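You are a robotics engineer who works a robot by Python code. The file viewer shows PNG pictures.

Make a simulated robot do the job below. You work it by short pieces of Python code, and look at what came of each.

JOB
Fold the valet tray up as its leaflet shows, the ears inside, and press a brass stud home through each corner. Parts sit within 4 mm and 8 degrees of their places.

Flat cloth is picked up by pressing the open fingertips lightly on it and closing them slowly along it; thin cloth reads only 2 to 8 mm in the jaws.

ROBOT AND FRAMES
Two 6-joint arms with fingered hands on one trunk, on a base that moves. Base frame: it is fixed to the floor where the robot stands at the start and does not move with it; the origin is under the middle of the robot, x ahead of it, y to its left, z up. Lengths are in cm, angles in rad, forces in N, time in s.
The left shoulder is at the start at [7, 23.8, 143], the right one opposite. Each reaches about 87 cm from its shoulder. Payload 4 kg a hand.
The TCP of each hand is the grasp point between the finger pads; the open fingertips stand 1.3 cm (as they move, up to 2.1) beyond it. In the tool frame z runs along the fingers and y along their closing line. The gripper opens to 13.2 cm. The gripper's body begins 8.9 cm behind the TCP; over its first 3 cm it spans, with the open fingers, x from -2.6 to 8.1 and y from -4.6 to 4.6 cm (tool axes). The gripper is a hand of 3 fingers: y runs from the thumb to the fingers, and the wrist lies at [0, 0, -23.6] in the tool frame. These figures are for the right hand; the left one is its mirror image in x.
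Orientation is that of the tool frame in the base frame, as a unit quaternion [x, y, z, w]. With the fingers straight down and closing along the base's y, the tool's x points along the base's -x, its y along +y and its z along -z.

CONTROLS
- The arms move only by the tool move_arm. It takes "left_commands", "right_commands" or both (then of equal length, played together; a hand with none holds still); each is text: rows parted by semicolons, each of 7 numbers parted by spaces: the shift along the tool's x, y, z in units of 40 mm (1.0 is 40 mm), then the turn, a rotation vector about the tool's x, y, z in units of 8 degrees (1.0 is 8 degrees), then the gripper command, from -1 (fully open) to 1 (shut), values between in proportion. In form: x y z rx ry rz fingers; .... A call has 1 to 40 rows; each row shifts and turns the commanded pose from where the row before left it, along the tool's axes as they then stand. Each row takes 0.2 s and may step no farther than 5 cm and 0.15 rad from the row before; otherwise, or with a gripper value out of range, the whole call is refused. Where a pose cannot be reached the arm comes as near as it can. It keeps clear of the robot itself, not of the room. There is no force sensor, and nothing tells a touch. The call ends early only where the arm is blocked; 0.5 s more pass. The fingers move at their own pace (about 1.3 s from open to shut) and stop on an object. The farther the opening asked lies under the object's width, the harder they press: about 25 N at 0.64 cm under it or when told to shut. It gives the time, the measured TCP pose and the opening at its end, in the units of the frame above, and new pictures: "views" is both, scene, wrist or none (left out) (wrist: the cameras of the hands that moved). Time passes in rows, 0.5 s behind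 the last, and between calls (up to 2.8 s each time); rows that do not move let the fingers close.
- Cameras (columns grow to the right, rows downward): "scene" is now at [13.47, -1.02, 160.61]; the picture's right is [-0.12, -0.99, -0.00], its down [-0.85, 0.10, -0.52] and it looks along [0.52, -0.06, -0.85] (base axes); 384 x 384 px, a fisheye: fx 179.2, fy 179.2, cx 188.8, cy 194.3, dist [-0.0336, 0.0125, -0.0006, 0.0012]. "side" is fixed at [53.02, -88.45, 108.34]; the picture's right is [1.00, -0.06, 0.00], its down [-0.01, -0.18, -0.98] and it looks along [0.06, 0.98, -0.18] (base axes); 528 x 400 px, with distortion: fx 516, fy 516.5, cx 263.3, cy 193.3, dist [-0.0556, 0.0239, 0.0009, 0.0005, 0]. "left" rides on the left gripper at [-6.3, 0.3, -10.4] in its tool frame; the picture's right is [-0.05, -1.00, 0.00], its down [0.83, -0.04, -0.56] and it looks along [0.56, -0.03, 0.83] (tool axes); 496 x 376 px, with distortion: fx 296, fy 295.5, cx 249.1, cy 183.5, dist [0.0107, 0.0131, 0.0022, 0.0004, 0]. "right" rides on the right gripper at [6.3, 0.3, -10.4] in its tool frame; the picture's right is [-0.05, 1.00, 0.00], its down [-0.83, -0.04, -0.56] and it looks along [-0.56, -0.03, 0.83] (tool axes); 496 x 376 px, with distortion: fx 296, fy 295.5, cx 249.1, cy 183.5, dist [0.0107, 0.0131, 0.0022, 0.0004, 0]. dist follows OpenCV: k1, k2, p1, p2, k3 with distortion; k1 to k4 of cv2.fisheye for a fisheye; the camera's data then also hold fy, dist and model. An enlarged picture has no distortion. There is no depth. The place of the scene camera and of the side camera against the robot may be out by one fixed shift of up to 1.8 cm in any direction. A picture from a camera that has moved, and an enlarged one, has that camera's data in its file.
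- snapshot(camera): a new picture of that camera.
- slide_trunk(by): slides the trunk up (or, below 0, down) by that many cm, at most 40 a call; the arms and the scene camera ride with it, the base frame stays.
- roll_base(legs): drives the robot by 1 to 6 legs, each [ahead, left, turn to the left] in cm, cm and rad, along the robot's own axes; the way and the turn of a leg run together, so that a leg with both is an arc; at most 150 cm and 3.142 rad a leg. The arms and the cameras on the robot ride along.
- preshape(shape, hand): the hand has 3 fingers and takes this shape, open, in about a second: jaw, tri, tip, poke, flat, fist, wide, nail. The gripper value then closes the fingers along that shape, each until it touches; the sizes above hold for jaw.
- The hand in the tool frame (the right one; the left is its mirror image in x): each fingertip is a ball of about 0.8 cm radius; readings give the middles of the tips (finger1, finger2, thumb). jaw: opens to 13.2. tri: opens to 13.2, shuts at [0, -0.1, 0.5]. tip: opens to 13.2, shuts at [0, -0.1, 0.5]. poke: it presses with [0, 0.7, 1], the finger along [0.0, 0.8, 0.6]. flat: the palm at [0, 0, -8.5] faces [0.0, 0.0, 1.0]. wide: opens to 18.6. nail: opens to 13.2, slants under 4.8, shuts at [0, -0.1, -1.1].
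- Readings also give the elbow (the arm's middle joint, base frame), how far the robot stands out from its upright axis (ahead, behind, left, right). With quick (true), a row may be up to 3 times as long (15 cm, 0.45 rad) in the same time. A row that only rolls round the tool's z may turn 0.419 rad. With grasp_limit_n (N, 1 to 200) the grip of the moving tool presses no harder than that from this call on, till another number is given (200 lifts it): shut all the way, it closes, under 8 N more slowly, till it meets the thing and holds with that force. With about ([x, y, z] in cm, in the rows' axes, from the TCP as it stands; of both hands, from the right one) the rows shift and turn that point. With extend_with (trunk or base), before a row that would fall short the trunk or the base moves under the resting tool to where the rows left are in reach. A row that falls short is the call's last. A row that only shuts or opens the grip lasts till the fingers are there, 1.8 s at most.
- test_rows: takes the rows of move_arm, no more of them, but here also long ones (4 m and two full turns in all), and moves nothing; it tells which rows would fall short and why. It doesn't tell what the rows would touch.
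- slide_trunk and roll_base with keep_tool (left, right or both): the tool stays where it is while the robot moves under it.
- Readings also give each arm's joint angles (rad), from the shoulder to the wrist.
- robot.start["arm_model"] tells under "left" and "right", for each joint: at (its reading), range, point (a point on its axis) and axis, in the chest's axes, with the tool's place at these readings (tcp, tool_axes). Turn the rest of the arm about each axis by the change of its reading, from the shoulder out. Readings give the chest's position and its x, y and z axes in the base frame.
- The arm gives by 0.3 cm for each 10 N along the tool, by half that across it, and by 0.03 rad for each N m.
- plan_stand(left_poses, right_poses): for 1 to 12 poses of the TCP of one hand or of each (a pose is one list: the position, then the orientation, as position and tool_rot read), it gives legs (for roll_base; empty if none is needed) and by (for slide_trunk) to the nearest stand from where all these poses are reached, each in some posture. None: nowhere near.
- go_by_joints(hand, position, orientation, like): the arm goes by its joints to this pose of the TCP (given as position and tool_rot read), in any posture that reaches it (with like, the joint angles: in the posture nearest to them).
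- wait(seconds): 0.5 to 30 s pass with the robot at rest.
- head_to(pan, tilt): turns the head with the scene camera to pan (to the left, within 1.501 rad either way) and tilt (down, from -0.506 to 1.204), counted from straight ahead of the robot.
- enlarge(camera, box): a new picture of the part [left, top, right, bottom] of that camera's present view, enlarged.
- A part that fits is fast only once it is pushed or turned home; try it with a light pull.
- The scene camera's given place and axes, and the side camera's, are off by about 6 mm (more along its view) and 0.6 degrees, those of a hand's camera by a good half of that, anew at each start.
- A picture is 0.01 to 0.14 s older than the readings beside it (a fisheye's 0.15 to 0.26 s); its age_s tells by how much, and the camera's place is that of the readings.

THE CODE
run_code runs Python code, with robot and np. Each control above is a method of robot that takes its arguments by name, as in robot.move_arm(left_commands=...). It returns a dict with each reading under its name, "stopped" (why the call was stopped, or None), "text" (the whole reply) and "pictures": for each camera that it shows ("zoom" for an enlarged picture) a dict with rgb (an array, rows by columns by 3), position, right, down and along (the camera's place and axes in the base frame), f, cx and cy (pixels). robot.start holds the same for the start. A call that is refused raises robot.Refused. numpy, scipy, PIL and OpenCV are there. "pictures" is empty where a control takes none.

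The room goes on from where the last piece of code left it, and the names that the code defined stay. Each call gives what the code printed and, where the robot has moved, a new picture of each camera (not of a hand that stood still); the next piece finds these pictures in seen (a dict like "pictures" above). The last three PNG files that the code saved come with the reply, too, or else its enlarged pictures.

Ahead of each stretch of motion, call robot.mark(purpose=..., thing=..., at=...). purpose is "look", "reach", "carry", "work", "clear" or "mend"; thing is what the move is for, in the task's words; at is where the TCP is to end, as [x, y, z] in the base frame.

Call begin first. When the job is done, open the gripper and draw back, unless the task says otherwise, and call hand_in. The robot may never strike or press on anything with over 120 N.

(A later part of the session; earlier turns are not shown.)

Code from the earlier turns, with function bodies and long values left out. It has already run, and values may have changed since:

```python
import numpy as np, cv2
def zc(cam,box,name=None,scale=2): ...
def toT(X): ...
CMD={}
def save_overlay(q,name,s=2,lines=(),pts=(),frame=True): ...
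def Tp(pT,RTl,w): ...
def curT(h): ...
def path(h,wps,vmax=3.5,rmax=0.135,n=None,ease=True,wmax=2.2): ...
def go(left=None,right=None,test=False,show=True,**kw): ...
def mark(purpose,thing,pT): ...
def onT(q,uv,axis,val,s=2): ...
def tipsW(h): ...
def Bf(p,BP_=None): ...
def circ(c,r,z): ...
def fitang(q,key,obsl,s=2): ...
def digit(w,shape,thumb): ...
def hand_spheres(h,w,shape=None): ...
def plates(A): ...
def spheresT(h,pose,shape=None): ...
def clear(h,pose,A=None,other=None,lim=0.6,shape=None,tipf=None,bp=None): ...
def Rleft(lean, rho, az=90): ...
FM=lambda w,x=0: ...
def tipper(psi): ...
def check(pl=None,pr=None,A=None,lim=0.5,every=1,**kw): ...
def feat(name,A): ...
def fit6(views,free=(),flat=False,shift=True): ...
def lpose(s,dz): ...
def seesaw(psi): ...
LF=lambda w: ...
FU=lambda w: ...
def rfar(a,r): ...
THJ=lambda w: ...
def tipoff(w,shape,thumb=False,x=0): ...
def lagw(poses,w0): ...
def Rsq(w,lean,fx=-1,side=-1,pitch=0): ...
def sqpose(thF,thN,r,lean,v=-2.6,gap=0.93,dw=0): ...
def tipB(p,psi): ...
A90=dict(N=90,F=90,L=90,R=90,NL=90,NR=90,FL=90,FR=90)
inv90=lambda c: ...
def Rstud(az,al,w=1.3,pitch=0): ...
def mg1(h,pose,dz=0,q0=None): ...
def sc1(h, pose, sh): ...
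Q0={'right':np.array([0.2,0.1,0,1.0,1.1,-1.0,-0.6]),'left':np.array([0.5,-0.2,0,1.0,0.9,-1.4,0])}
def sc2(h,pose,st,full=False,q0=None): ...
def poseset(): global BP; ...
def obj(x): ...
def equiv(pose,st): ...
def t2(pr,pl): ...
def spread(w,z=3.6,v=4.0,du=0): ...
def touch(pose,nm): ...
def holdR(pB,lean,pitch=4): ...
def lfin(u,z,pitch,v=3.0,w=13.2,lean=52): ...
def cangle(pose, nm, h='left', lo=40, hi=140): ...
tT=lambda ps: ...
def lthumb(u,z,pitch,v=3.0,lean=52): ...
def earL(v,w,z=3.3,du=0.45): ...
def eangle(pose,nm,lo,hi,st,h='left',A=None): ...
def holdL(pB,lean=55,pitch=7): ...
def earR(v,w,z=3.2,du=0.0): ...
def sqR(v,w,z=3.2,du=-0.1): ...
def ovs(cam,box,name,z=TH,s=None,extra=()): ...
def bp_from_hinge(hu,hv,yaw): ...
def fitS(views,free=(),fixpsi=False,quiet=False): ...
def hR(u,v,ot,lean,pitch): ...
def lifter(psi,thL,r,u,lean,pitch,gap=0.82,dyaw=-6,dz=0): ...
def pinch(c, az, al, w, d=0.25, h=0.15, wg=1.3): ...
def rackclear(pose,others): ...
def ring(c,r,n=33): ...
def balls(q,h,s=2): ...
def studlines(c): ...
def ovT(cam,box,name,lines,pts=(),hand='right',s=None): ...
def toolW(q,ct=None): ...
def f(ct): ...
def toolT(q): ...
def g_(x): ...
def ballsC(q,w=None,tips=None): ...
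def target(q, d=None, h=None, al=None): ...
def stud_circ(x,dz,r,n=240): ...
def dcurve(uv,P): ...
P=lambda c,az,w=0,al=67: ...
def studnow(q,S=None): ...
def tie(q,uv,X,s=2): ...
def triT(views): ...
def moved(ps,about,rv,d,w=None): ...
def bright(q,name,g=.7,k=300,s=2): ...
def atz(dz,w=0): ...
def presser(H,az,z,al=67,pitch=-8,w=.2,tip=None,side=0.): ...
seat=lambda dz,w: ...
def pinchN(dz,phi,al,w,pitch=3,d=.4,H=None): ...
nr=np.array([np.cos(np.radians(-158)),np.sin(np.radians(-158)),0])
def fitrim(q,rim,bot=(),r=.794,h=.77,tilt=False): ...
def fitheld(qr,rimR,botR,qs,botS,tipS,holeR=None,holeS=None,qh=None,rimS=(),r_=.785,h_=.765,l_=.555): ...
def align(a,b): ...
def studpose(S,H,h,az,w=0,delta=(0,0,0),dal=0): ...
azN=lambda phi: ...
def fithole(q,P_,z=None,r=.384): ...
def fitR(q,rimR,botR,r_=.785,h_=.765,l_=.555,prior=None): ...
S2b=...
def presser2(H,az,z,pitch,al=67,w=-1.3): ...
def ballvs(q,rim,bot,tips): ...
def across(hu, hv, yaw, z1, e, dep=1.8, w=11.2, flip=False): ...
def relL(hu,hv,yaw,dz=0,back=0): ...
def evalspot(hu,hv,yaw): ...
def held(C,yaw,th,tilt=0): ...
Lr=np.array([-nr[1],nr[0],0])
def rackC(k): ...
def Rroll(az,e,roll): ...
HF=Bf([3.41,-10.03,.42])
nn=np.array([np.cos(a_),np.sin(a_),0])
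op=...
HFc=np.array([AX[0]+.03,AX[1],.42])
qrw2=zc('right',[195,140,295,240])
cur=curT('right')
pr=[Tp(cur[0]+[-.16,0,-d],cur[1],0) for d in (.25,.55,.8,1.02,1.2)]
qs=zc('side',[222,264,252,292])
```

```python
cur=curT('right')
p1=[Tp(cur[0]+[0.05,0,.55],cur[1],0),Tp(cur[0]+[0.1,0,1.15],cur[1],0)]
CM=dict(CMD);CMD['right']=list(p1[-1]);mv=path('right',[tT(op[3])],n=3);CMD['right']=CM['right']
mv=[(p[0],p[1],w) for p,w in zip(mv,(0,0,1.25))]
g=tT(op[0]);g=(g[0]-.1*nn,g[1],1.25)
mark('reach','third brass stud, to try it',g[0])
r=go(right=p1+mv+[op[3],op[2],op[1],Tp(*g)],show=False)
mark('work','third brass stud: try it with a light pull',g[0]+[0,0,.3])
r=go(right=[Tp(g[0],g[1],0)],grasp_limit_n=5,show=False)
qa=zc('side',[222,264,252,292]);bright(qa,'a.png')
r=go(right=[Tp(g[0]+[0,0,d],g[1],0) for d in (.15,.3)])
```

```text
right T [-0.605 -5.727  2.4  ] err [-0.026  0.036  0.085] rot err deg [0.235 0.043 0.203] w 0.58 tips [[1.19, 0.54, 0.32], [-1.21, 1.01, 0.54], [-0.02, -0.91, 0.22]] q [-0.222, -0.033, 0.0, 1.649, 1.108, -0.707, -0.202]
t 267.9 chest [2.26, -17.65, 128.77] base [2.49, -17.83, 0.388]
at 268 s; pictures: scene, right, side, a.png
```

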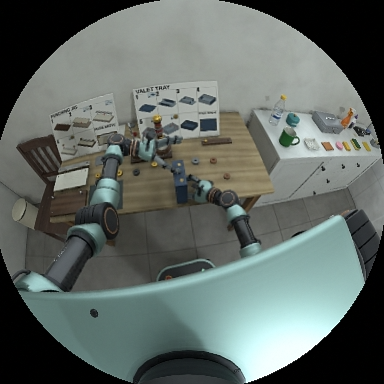

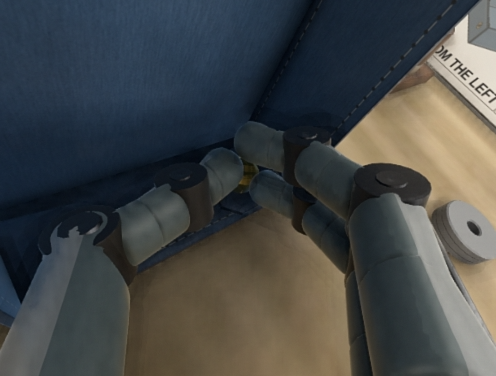

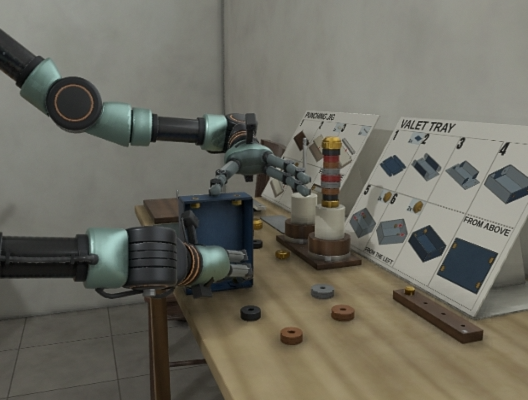

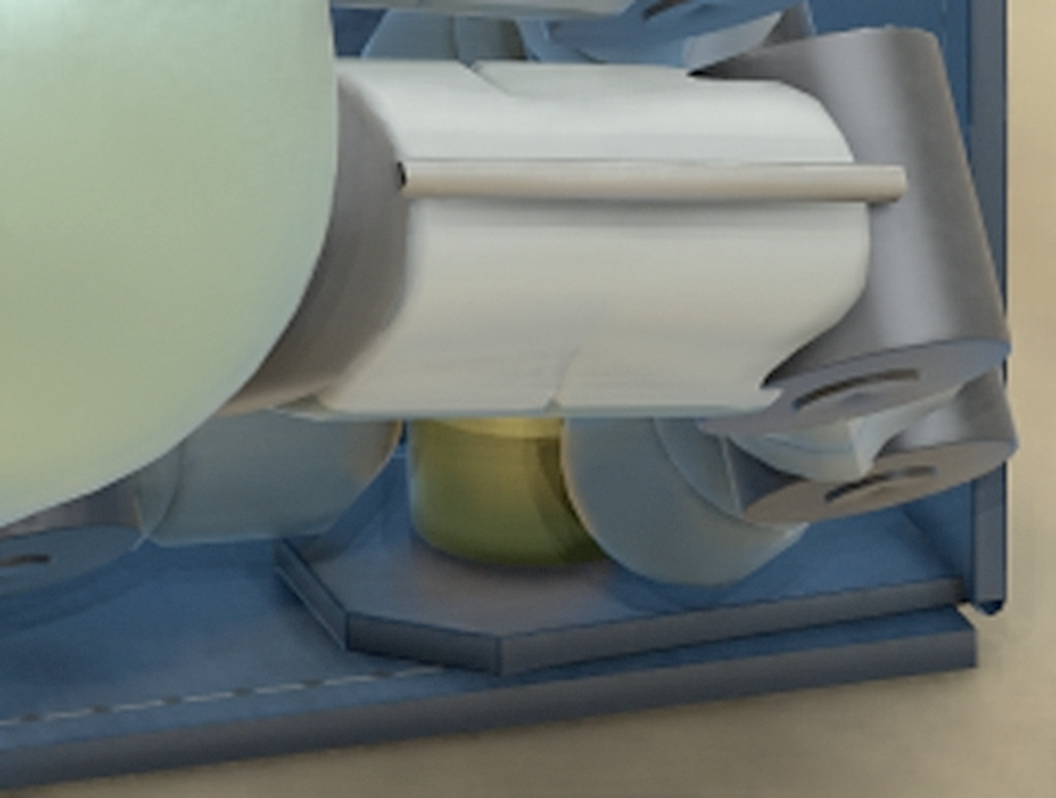

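```python
qb=zc('side',[222,264,252,292]);bright(qb,'b.png')
```

```text
at 268 s; pictures: b.png
```

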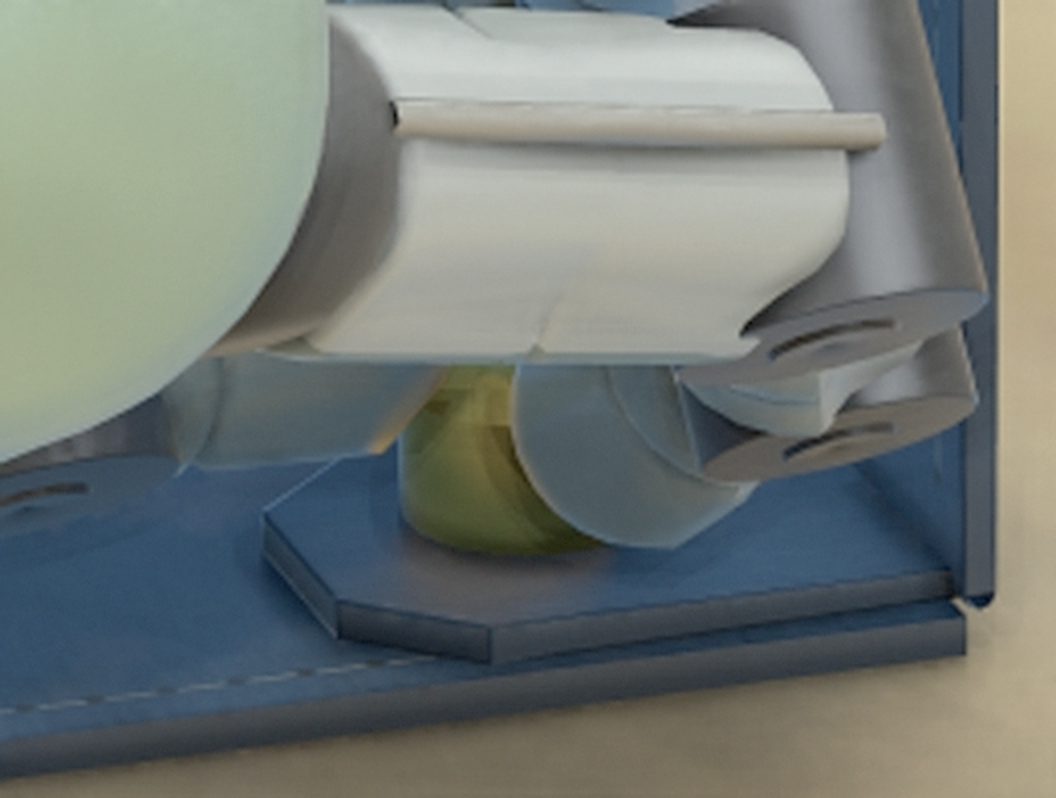

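```python
cur=curT('right');BP=bp_from_hinge(-3.03,-2.72,-2.)
C1=rackC(0)+.04*Lr-.06*nr
rel=[Tp(cur[0]+.1*nn,cur[1],1.0),Tp(cur[0]+[-.15,-.35,.6],cur[1],1.0)]
CM=dict(CMD);CMD['right']=list(rel[-1])
wps=[(cur[0]+[-.7,-2.4,1.4],cur[1],1.0),P(HF+[-.3,-7.5,3.6],-137,1.6),P([10,-17.5,5.2],-148,2.2),pinch(C1+2.5*nr+[0,0,2.0],-158,67,2.2,.3,.1),pinch(C1+.5*nr+[0,0,.55],-158,67,2.2,.3,.1)]
mv=path('right',wps,vmax=3.0);CMD['right']=CM['right']
pr=rel+mv+[Tp(*pinch(C1+[0,0,.1],-158,67,2.2,.3,.1))]
check(None,pr,A90,tipf=inv90,lim=.7)
for ps in pr[-4:]: print(np.round(tT(ps)[0],2),rackclear(ps,[0]))
go(right=pr,test=True)
mark('reach','last brass stud in the rack',tT(pr[-1])[0]);r=go(right=pr,grasp_limit_n=7)
```

```text
0 right {'table': (0.68, 'th nail'), 'wallF': (0.46, 'f- nail'), 'earFR': (0.33, 'th nail'), 'wallN': (0.29, 'th prox'), 'endR': (0.47, 'th nail'), 'earNR': (0.37, 'th pip')}
1 right {'wallF': (0.56, 'f- nail'), 'wallN': (0.34, 'th prox')}
2 right {'wallN': (0.5, 'th prox')}
R {'err': np.float64(0.0), 'j2': np.float64(0.12), 'lim': [0.9, 0.37, 0.77, 1.58, 1.29, 2.78], 'step': np.float64(0.12), 'qend': [0.37, 0.18, 0.95, 1.28, -0.42, -0.05]}
[ 18.7  -22.22   4.94] {'rack': (2.24, 'f- nail')}
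[ 20.49 -22.19   4.05] {'rack': (1.01, 'th nail')}
[ 21.33 -21.86   3.4 ] {'rack': (0.28, 'th nail'), 's0': (0.55, 'f- tip')}
[ 21.79 -21.67   2.95] {'rack': (-0.15, 'th tip'), 's0': (0.22, 'f- tip')}
16 rows: every row is in reach
right fingertips at the last pose, as now bent (base frame): [[79.2, -14.6, 82.0], [79.5, -16.1, 80.1], [78.0, -14.4, 80.6]]
right T [ 22.005 -21.706   3.01 ] err [ 0.214 -0.036  0.064] rot err deg [ 0.573 -0.149 -0.114] w 2.11 tips [[1.2, 1.95, 0.49], [-1.16, 1.86, 0.51], [0.07, -1.78, 0.28]] q [0.361, 0.176, 0.0, 0.976, 1.267, -0.417, -0.031]
t 272.1 chest [2.24, -17.63, 128.78] base [2.49, -17.82, 0.388]
at 272 s; pictures: scene, right, side
```

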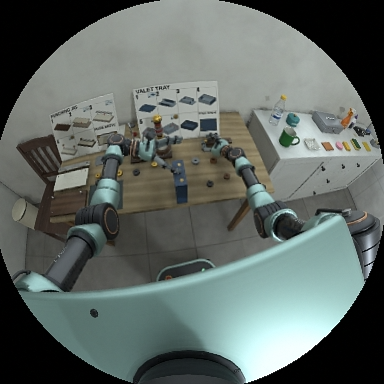

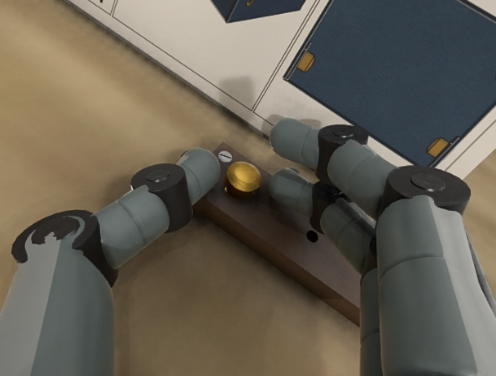

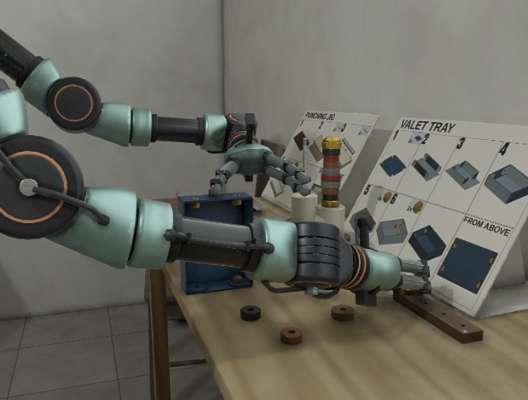

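```python
qr=zc('right',[190,130,290,230]);c,Q=target(qr);save_overlay(qr,'a.png',2,studlines(c));print(c,toolT(qr)[0],curT('right')[0])
qs=zc('side',[175,250,260,305]);bright(qs,'b.png')
qc=ovs('scene',[155,150,225,220],'c.png')
```

```text
[ 22.706 -21.351   2.267] [ 22.155 -21.366   3.071] [ 21.791 -21.67    2.946]
at 272 s; pictures: a.png, b.png, c.png
```

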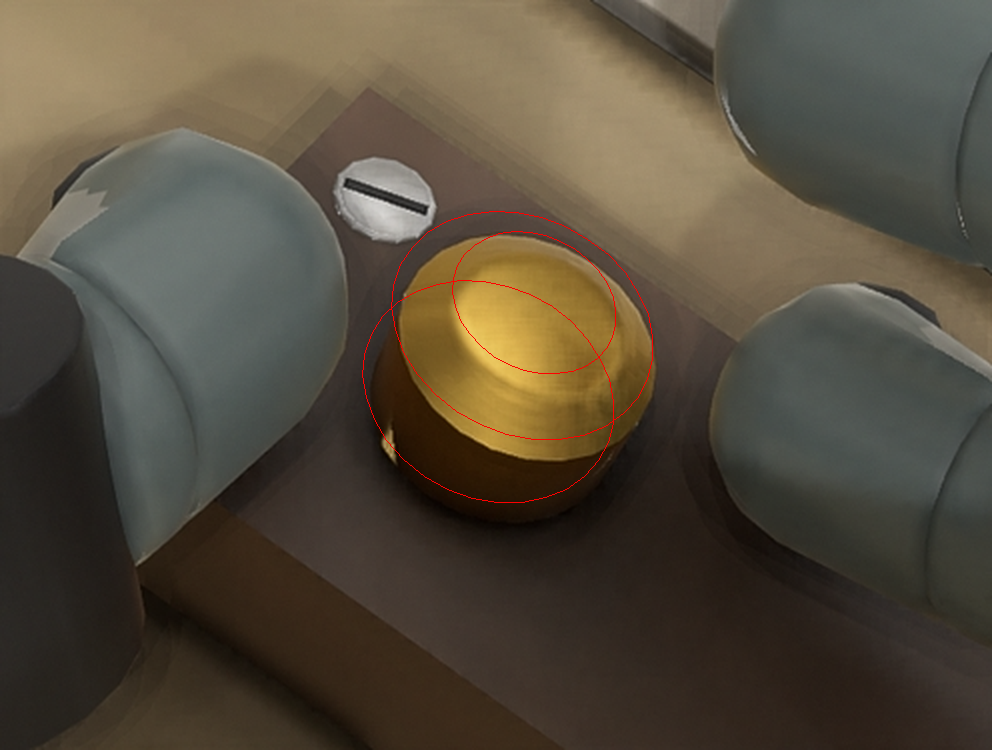

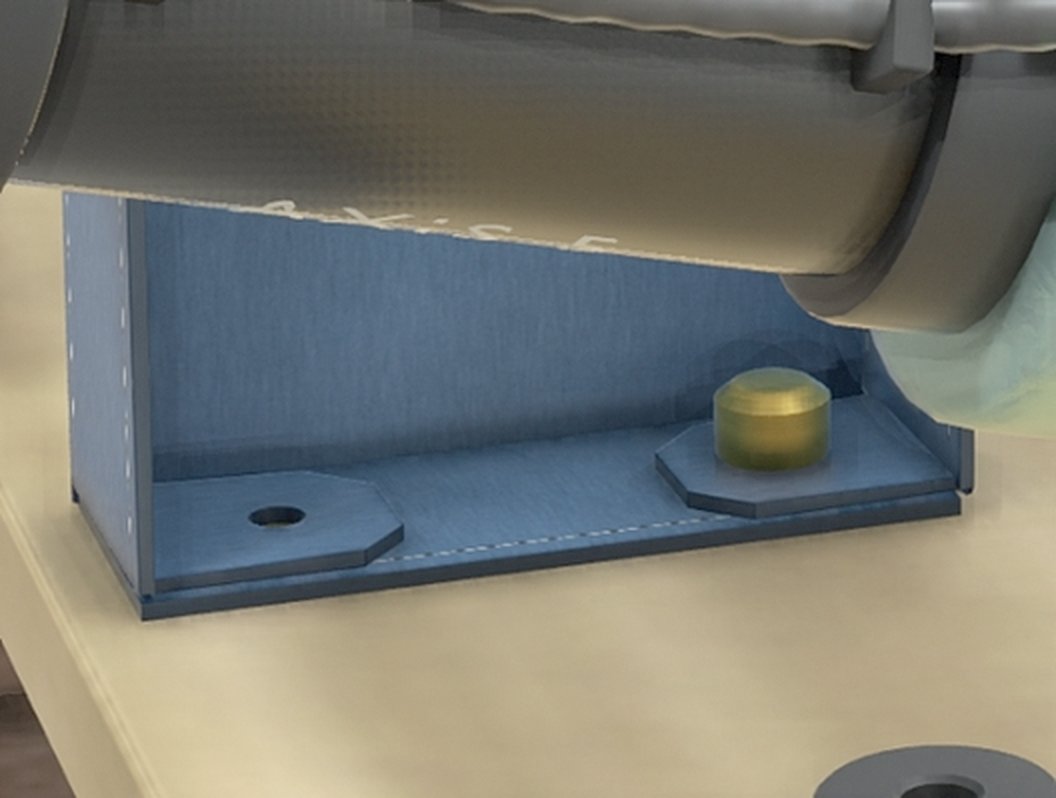

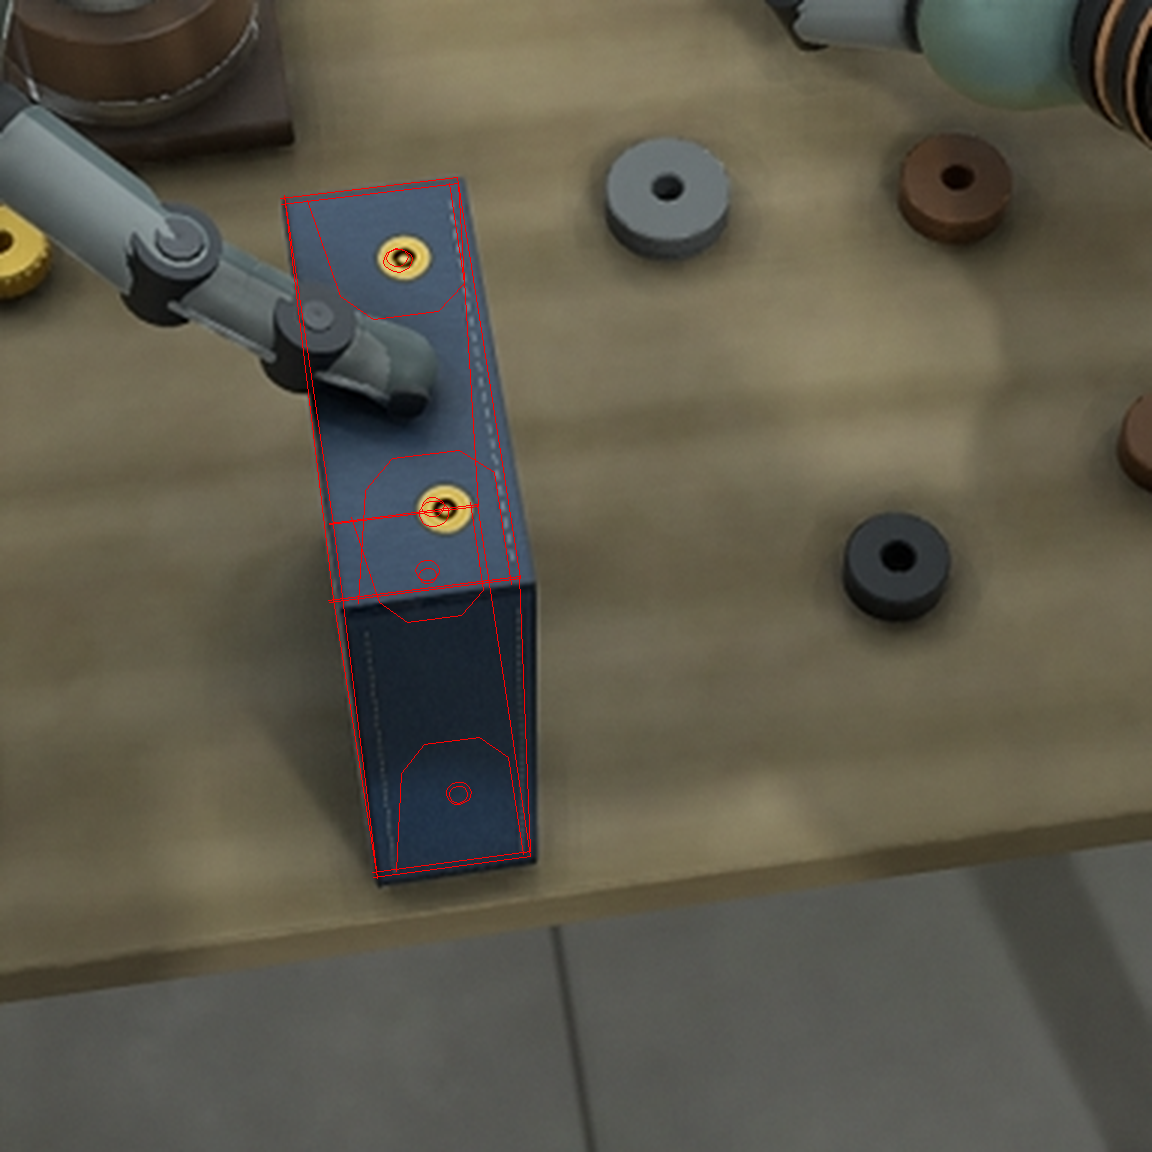

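```python
yawd=-2.;HF=Bf([3.41,-10.03,.42]);HN=Bf([-3.41,-10.03,.42]);azN=lambda phi:yawd-90+phi
cur=curT('right');g=cur[0]+[0,0,-.12]+.04*nr
DL=np.array([-.1,-.05,.1])
hv=studpose(S2b,HN+[.15,0,0],1.75,azN(40),delta=DL)
lift=[Tp(g+[0,0,d],cur[1],0) for d in (.4,1.1,1.9)]
CM=dict(CMD);CMD['right']=list(lift[-1])
wps=[studpose(S2b,[19.5,-21.5,0],4.0,-152),studpose(S2b,[7.5,-18,0],4.4,-105),studpose(S2b,HN+[4.3,-7,0],2.6,-66,delta=DL),studpose(S2b,HN+[1.2,-2.4,0],1.85,azN(38),delta=DL),hv]
mv=path('right',wps,vmax=3.0);CMD['right']=CM['right']
check(None,[(p[0],p[1],.6) for p in lift+mv],A90,tipf=inv90,lim=1.0);go(right=lift+mv,test=True)
mark('reach','last brass stud in the rack',g)
r=go(right=[Tp(g,cur[1],2.2),Tp(g,cur[1],0)],grasp_limit_n=7)
qr=zc('right',[190,130,290,230],'a.png')
```

```text
18 right {'wallN': (0.64, 'th nail')}
19 right {'base': (1.0, 'f+ nail'), 'wallN': (0.05, 'th nail')}
R {'err': np.float64(0.0), 'j2': np.float64(0.29), 'lim': [1.4, 0.45, 0.5, 1.28, 0.07, 1.96], 'step': np.float64(0.13), 'qend': [0.64, 0.05, 0.56, 0.99, -1.94, -1.04]}
20 rows: every row is in reach
right fingertips at the last pose, as now bent (base frame): [[46.7, -6.8, 83.3], [47.8, -6.5, 81.2], [45.9, -9.8, 80.9]]
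right T [ 21.94  -21.613   2.89 ] err [0.186 0.072 0.064] rot err deg [ 0.324 -0.122  0.046] w 0.72 tips [[1.26, 0.59, 0.46], [-1.19, 1.38, 0.51], [-0.04, -1.24, 0.42]] q [0.363, 0.175, 0.0, 0.969, 1.274, -0.415, -0.042]
t 273.4 chest [2.29, -17.63, 128.77] base [2.49, -17.82, 0.388]
at 273 s; pictures: scene, right, side, a.png
```

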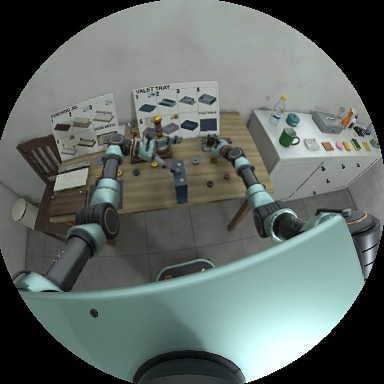

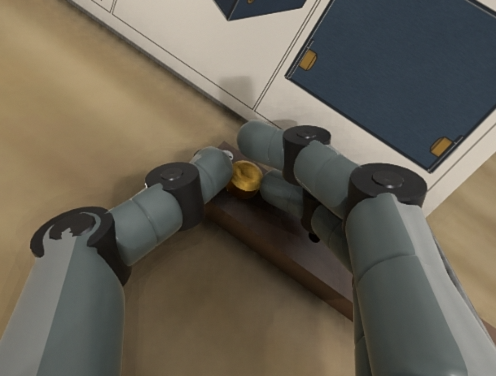

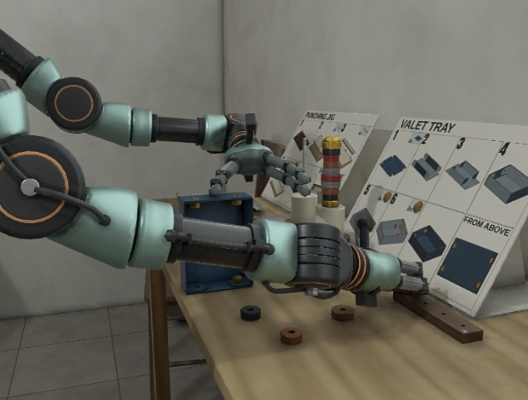

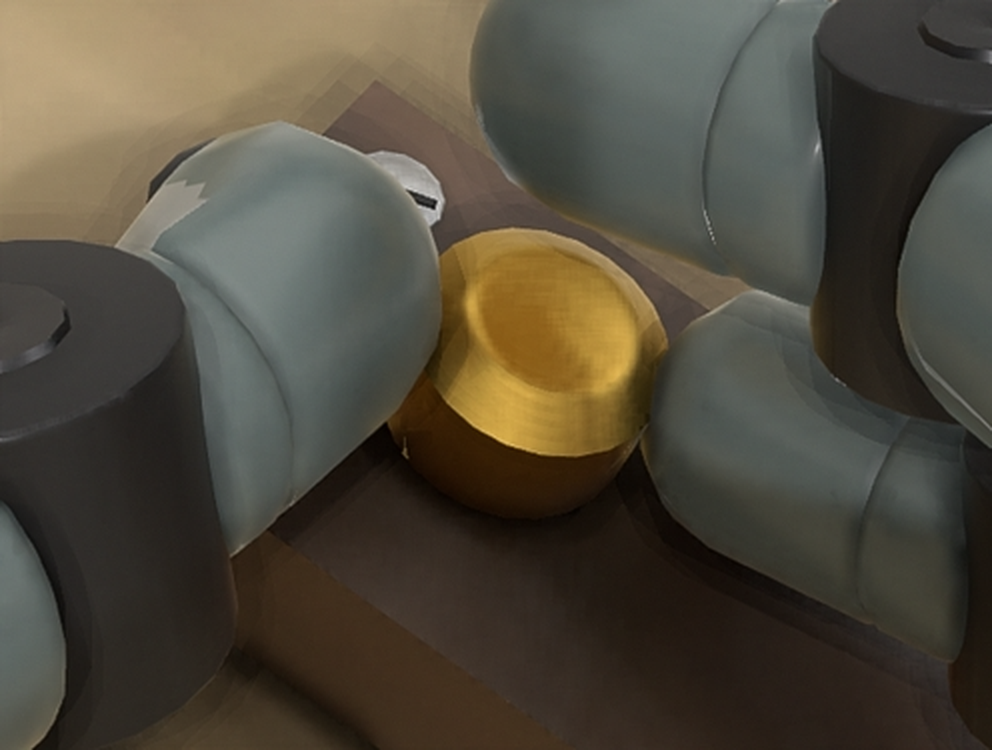

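```python
S4,x,tip=fitR(qr,[(428,374),(455,412),(500,441),(550,456),(600,453),(640,430),(667,350),(655,312),(625,275),(580,243),(520,228),(475,234),(442,252)],[(388,425),(410,465),(450,500),(500,518),(545,517),(590,498),(625,463)])
print(S4,S2b)
# on lifting, the earlier studs leaned like S2b; keep that axis
S4['ax']=S2b['ax']
for phi in (40,43,46,49):
    print(phi,[(h,clear('right',Tp(*studpose(S4,HN+[.1,0,0],h,azN(phi),.72)),A90,None,.6,tipf=inv90).get('wallN'),mg1('right',Tp(*studpose(S4,HN,h,azN(phi),.72,DL)),0,Q0['right'])) for h in (1.7,-.1)])
```

```text
rim [ 22.51  -21.512   2.121] tilt rv [ 0.153 -0.101] tip [ 22.512 -21.509   0.801] res [-0.9  0.2 -0.2  0.3  0.7 -0.1 -0.6 -0.3 -0.9 -0.1  0.3  0.5  0.7 -0.6 -0.   0.6  0.3 -0.6 -1.   2. ]
{'c': array([-0.535,  0.091,  0.52 ]), 'ax': array([ 0.855,  0.345, -0.388])} {'c': array([-0.505,  0.174,  0.793]), 'ax': array([ 0.843,  0.379, -0.38 ])}
40 [(1.7, [(-0.06, 'th nail'), (0.17, 'th tip'), (0.31, 'th dist')], 'e0.0 j2 +0.28 lim 0.07 q[0.62, 0.05, 0.6, 0.99, -1.94, -1.02]'), (-0.1, [(-0.06, 'th nail'), (0.17, 'th tip'), (0.31, 'th dist')], 'e0.0 j2 +0.30 lim 0.15 q[0.72, 0.05, 0.35, 0.95, -1.86, -1.15]')]
43 [(1.7, [(0.01, 'th nail'), (0.22, 'th tip'), (0.39, 'th dist')], 'e0.0 j2 +0.29 lim 0.07 q[0.69, 0.04, 0.46, 0.94, -1.94, -1.1]'), (-0.1, [(0.01, 'th nail'), (0.22, 'th tip'), (0.39, 'th dist')], 'e0.3 j2 +0.32 lim 0.15 q[0.81, 0.04, 0.19, 0.89, -1.83, -1.23]')]
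46 [(1.7, [(0.08, 'th nail'), (0.28, 'th tip'), (0.47, 'th dist')], 'e0.1 j2 +0.32 lim 0.12 q[0.84, 0.03, 0.19, 0.86, -1.88, -1.23]'), (-0.1, [(0.08, 'th nail'), (0.28, 'th tip'), (0.47, 'th dist')], 'e0.8 j2 +0.31 lim 0.15 q[0.82, 0.03, 0.19, 0.85, -1.84, -1.25]')]
49 [(1.7, [(0.12, 'th nail'), (0.33, 'th tip'), (0.56, 'th dist')], 'e0.6 j2 +0.31 lim 0.11 q[0.85, 0.01, 0.19, 0.83, -1.9, -1.25]'), (-0.1, [(0.12, 'th nail'), (0.33, 'th tip'), (0.56, 'th dist')], 'e1.3 j2 +0.30 lim 0.15 q[0.83, 0.02, 0.19, 0.82, -1.86, -1.27]')]
at 273 s; pictures: none, as the robot has not moved
```

```python
hv=studpose(S4,HN+[.2,0,0],1.75,azN(41),delta=DL)
CM=dict(CMD);CMD['right']=list(lift[-1])
wps=[studpose(S4,[19.5,-21.5,0],4.0,-152),studpose(S4,[7.5,-18,0],4.4,-105),studpose(S4,HN+[4.3,-7,0],2.6,-66,delta=DL),studpose(S4,HN+[1.3,-2.4,0],1.85,azN(38),delta=DL),hv]
mv=path('right',wps,vmax=3.0);CMD['right']=CM['right']
check(None,[(p[0],p[1],.7) for p in lift+mv],A90,tipf=inv90,lim=1.0)
mark('carry','last brass stud to the near lower corner',hv[0])
r=go(right=lift+mv)
```

```text
18 right {'wallN': (0.56, 'th nail')}
19 right {'base': (0.71, 'f+ nail'), 'wallN': (-0.03, 'th nail')}
R {'err': np.float64(0.0), 'j2': np.float64(0.286), 'lim': [1.4, 0.45, 0.49, 1.29, 0.07, 1.95], 'step': np.float64(0.13), 'qend': [0.65, 0.04, 0.53, 0.97, -1.94, -1.06]}
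right T [-6.33  -5.706  3.71 ] err [ 0.142 -0.096  0.066] rot err deg [ 0.002 -0.131 -0.213] w 0.0 tips [[1.27, 0.36, 0.48], [-1.27, 0.5, 0.37], [-0.03, -0.35, 0.34]] q [0.616, 0.045, 0.0, 0.613, 0.99, -1.953, -1.019]
t 278.5 chest [2.31, -17.59, 128.76] base [2.49, -17.82, 0.388]
at 278 s; pictures: scene, right, side
```

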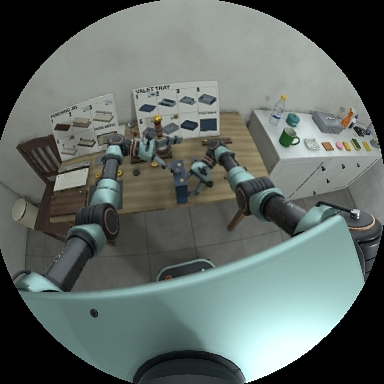

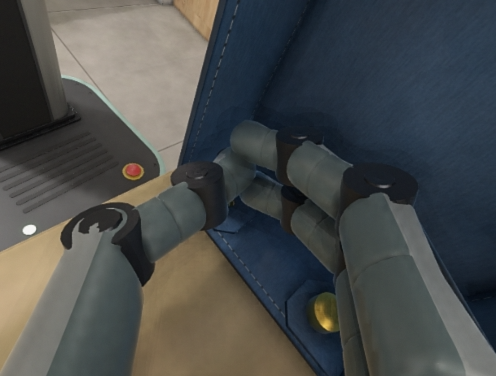

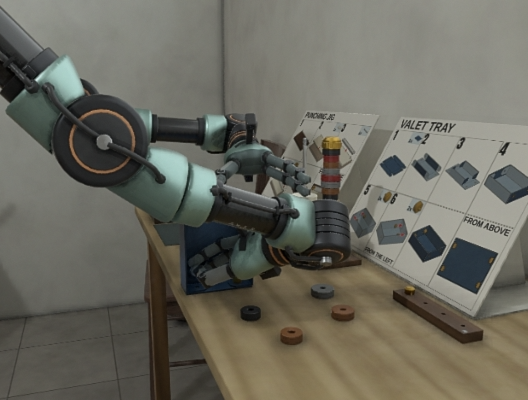

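```python
qr=zc('right',[212,158,268,202]);bright(qr,'a.png',.8,280)
qh=zc('right',[214,188,246,216]);bright(qh,'b.png',.8,280)
qs=zc('side',[180,264,218,298]);bright(qs,'c.png')
print(studnow(qr,S4),toolT(qr)[0],curT('right')[0])
```

```text
(array([-6.369, -5.046,  3.153]), array([-0.002, -0.   ,  1.   ]), array([-6.366, -5.045,  1.833])) [-6.419 -5.476  3.767] [-6.473 -5.61   3.644]
at 278 s; pictures: a.png, b.png, c.png
```

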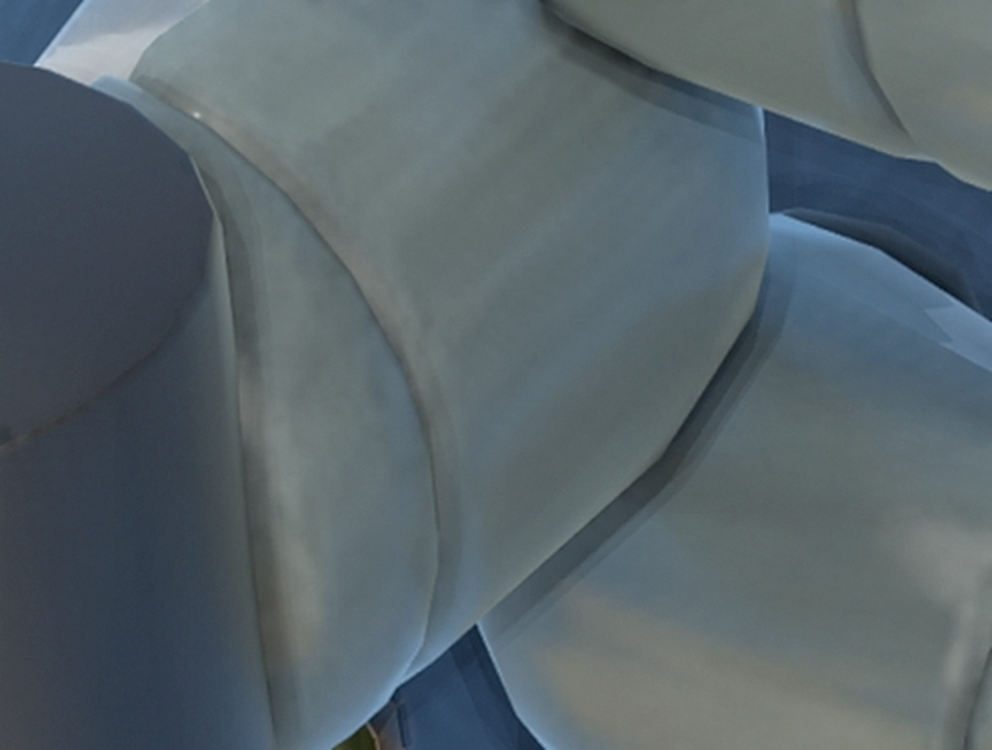

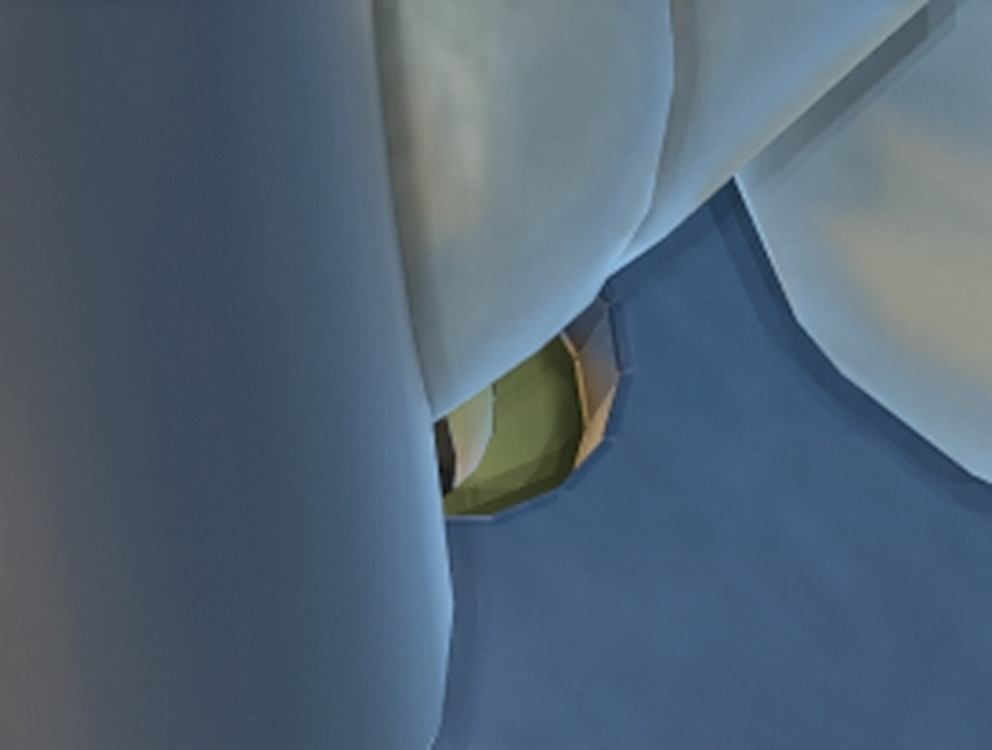

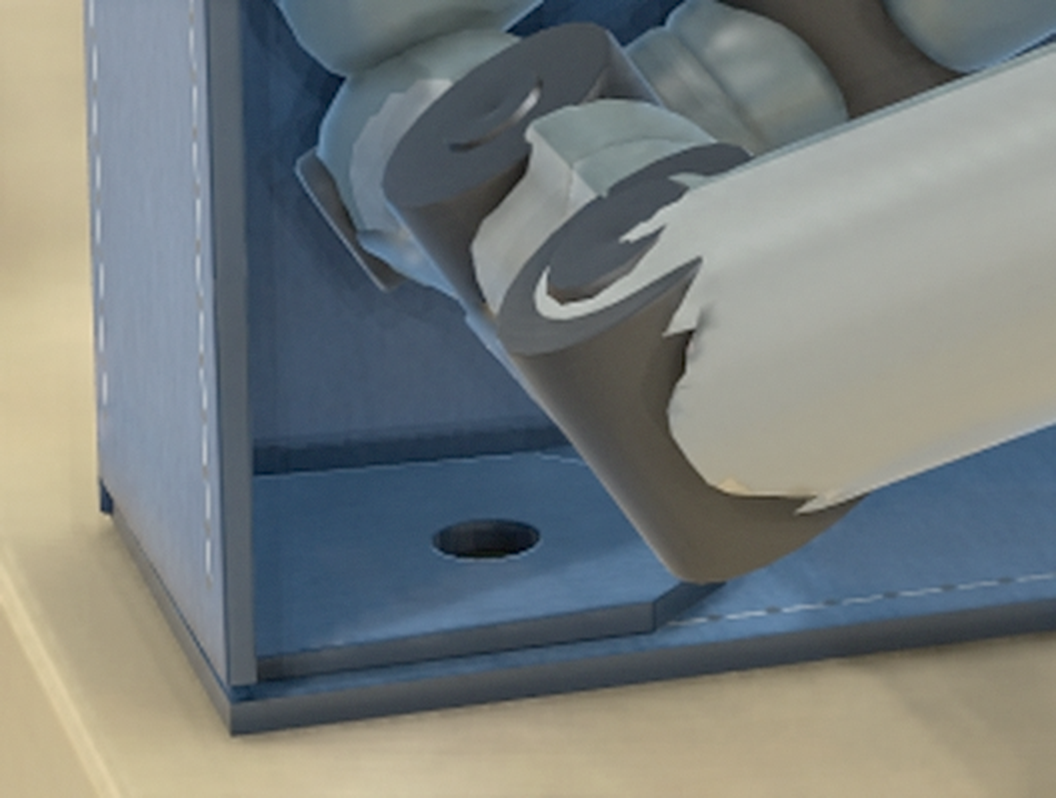

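```python
qs=zc('side',[395,275,430,305]);bright(qs,'a.png',.9,270)
qc=zc('scene',[195,130,240,155]);bright(qc,'b.png',.9,270,2)
print(onT(qs,(0,0),2,2.0),toT(qs['position']))
```

```text
[ 24.206 -15.089   2.   ] [-24.848 -83.132  31.067]
at 278 s; pictures: a.png, b.png
```

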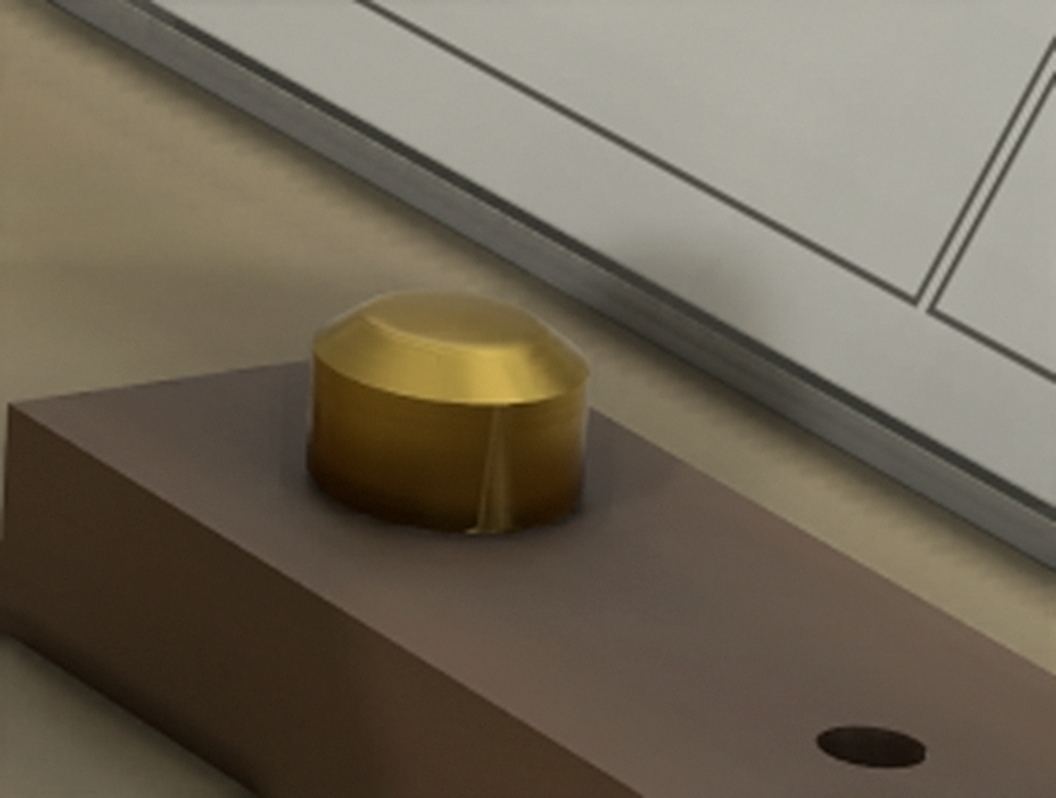

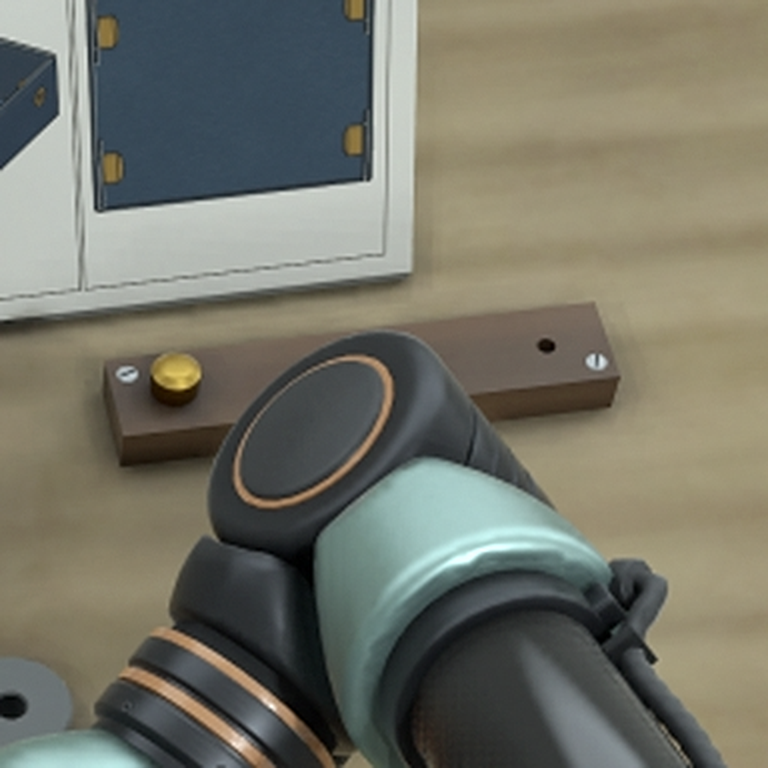

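```python
G1old=g.copy();Rg=cur[1];C1b=C1+.17*nr
wps=[studpose(S4,HN+[1.3,-2.4,0],1.85,azN(38),0,delta=DL),studpose(S4,HN+[4.3,-7,0],2.6,-66,.8,delta=DL),studpose(S4,[7.5,-18,0],4.4,-105,2.2),pinch(C1b+2.5*nr+[0,0,2.2],-155,67,2.2,.3,.1),pinch(C1b+.5*nr+[0,0,.55],-158,67,2.2,.3,.1)]
pr=path('right',wps,vmax=3.0)+[Tp(*pinch(C1b+[0,0,.1],-158,67,2.2,.3,.1))]
check(None,pr,A90,tipf=inv90,lim=.8)
for ps in pr[-4:]: print(np.round(tT(ps)[0],2),rackclear(ps,[0]))
mark('mend','last brass stud: back to the rack after the missed pinch',tT(pr[-1])[0]);r=go(right=pr)
```

```text
0 right {'wallN': (0.68, 'th nail')}
R {'err': np.float64(0.0), 'j2': np.float64(0.307), 'lim': [1.4, 0.47, 0.5, 1.28, 0.07, 1.95], 'step': np.float64(0.14), 'qend': [0.36, 0.18, 0.96, 1.27, -0.42, -0.04]}
[ 18.9  -22.54   5.07] {'rack': (2.36, 'f- nail')}
[ 20.39 -22.25   4.09] {'rack': (1.1, 'th nail')}
[ 21.17 -21.92   3.4 ] {'rack': (0.28, 'th nail'), 's0': (0.62, 'f- tip')}
[ 21.63 -21.73   2.95] {'rack': (-0.15, 'th tip'), 's0': (0.26, 'f- tip')}
right T [ 21.732 -21.809   3.1  ] err [ 0.098 -0.076  0.154] rot err deg [ 0.451 -0.348  0.139] w 2.12 tips [[1.23, 1.94, 0.63], [-1.2, 1.92, 0.49], [-0.01, -1.97, 0.43]] q [0.349, 0.182, 0.0, 0.993, 1.269, -0.419, -0.03]
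t 282.8 chest [2.26, -17.61, 128.76] base [2.49, -17.82, 0.388]
at 283 s; pictures: scene, right, side
```

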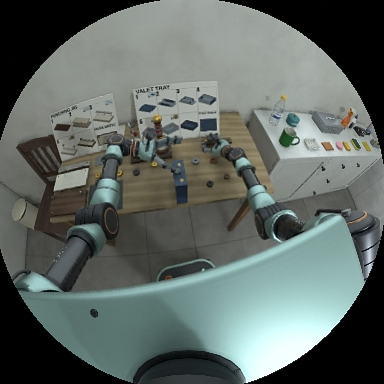

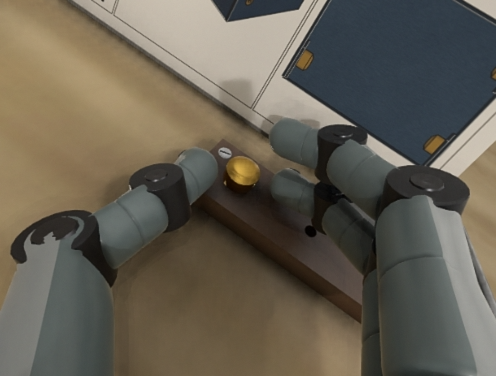

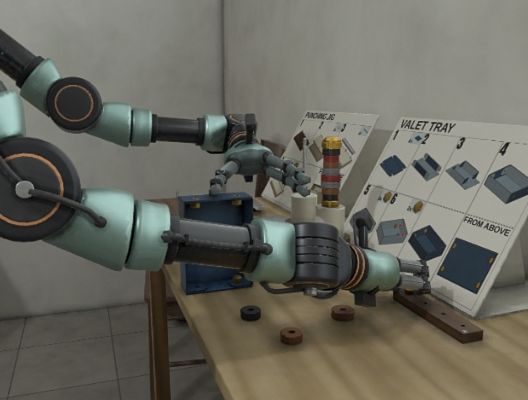

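```python
qr=zc('right',[190,130,290,230]);c,Q=target(qr);save_overlay(qr,'a.png',2,studlines(c));print(c,toolT(qr)[0],curT('right')[0])
qs=zc('side',[390,270,435,310]);bright(qs,'b.png',.9,270)
ql=zc('left',[0,60,160,200]);bright(ql,'c.png',.9,270)
```

```text
[ 22.419 -21.483   2.307] [ 21.865 -21.498   3.109] [ 21.633 -21.734   2.946]
at 283 s; pictures: a.png, b.png, c.png
```

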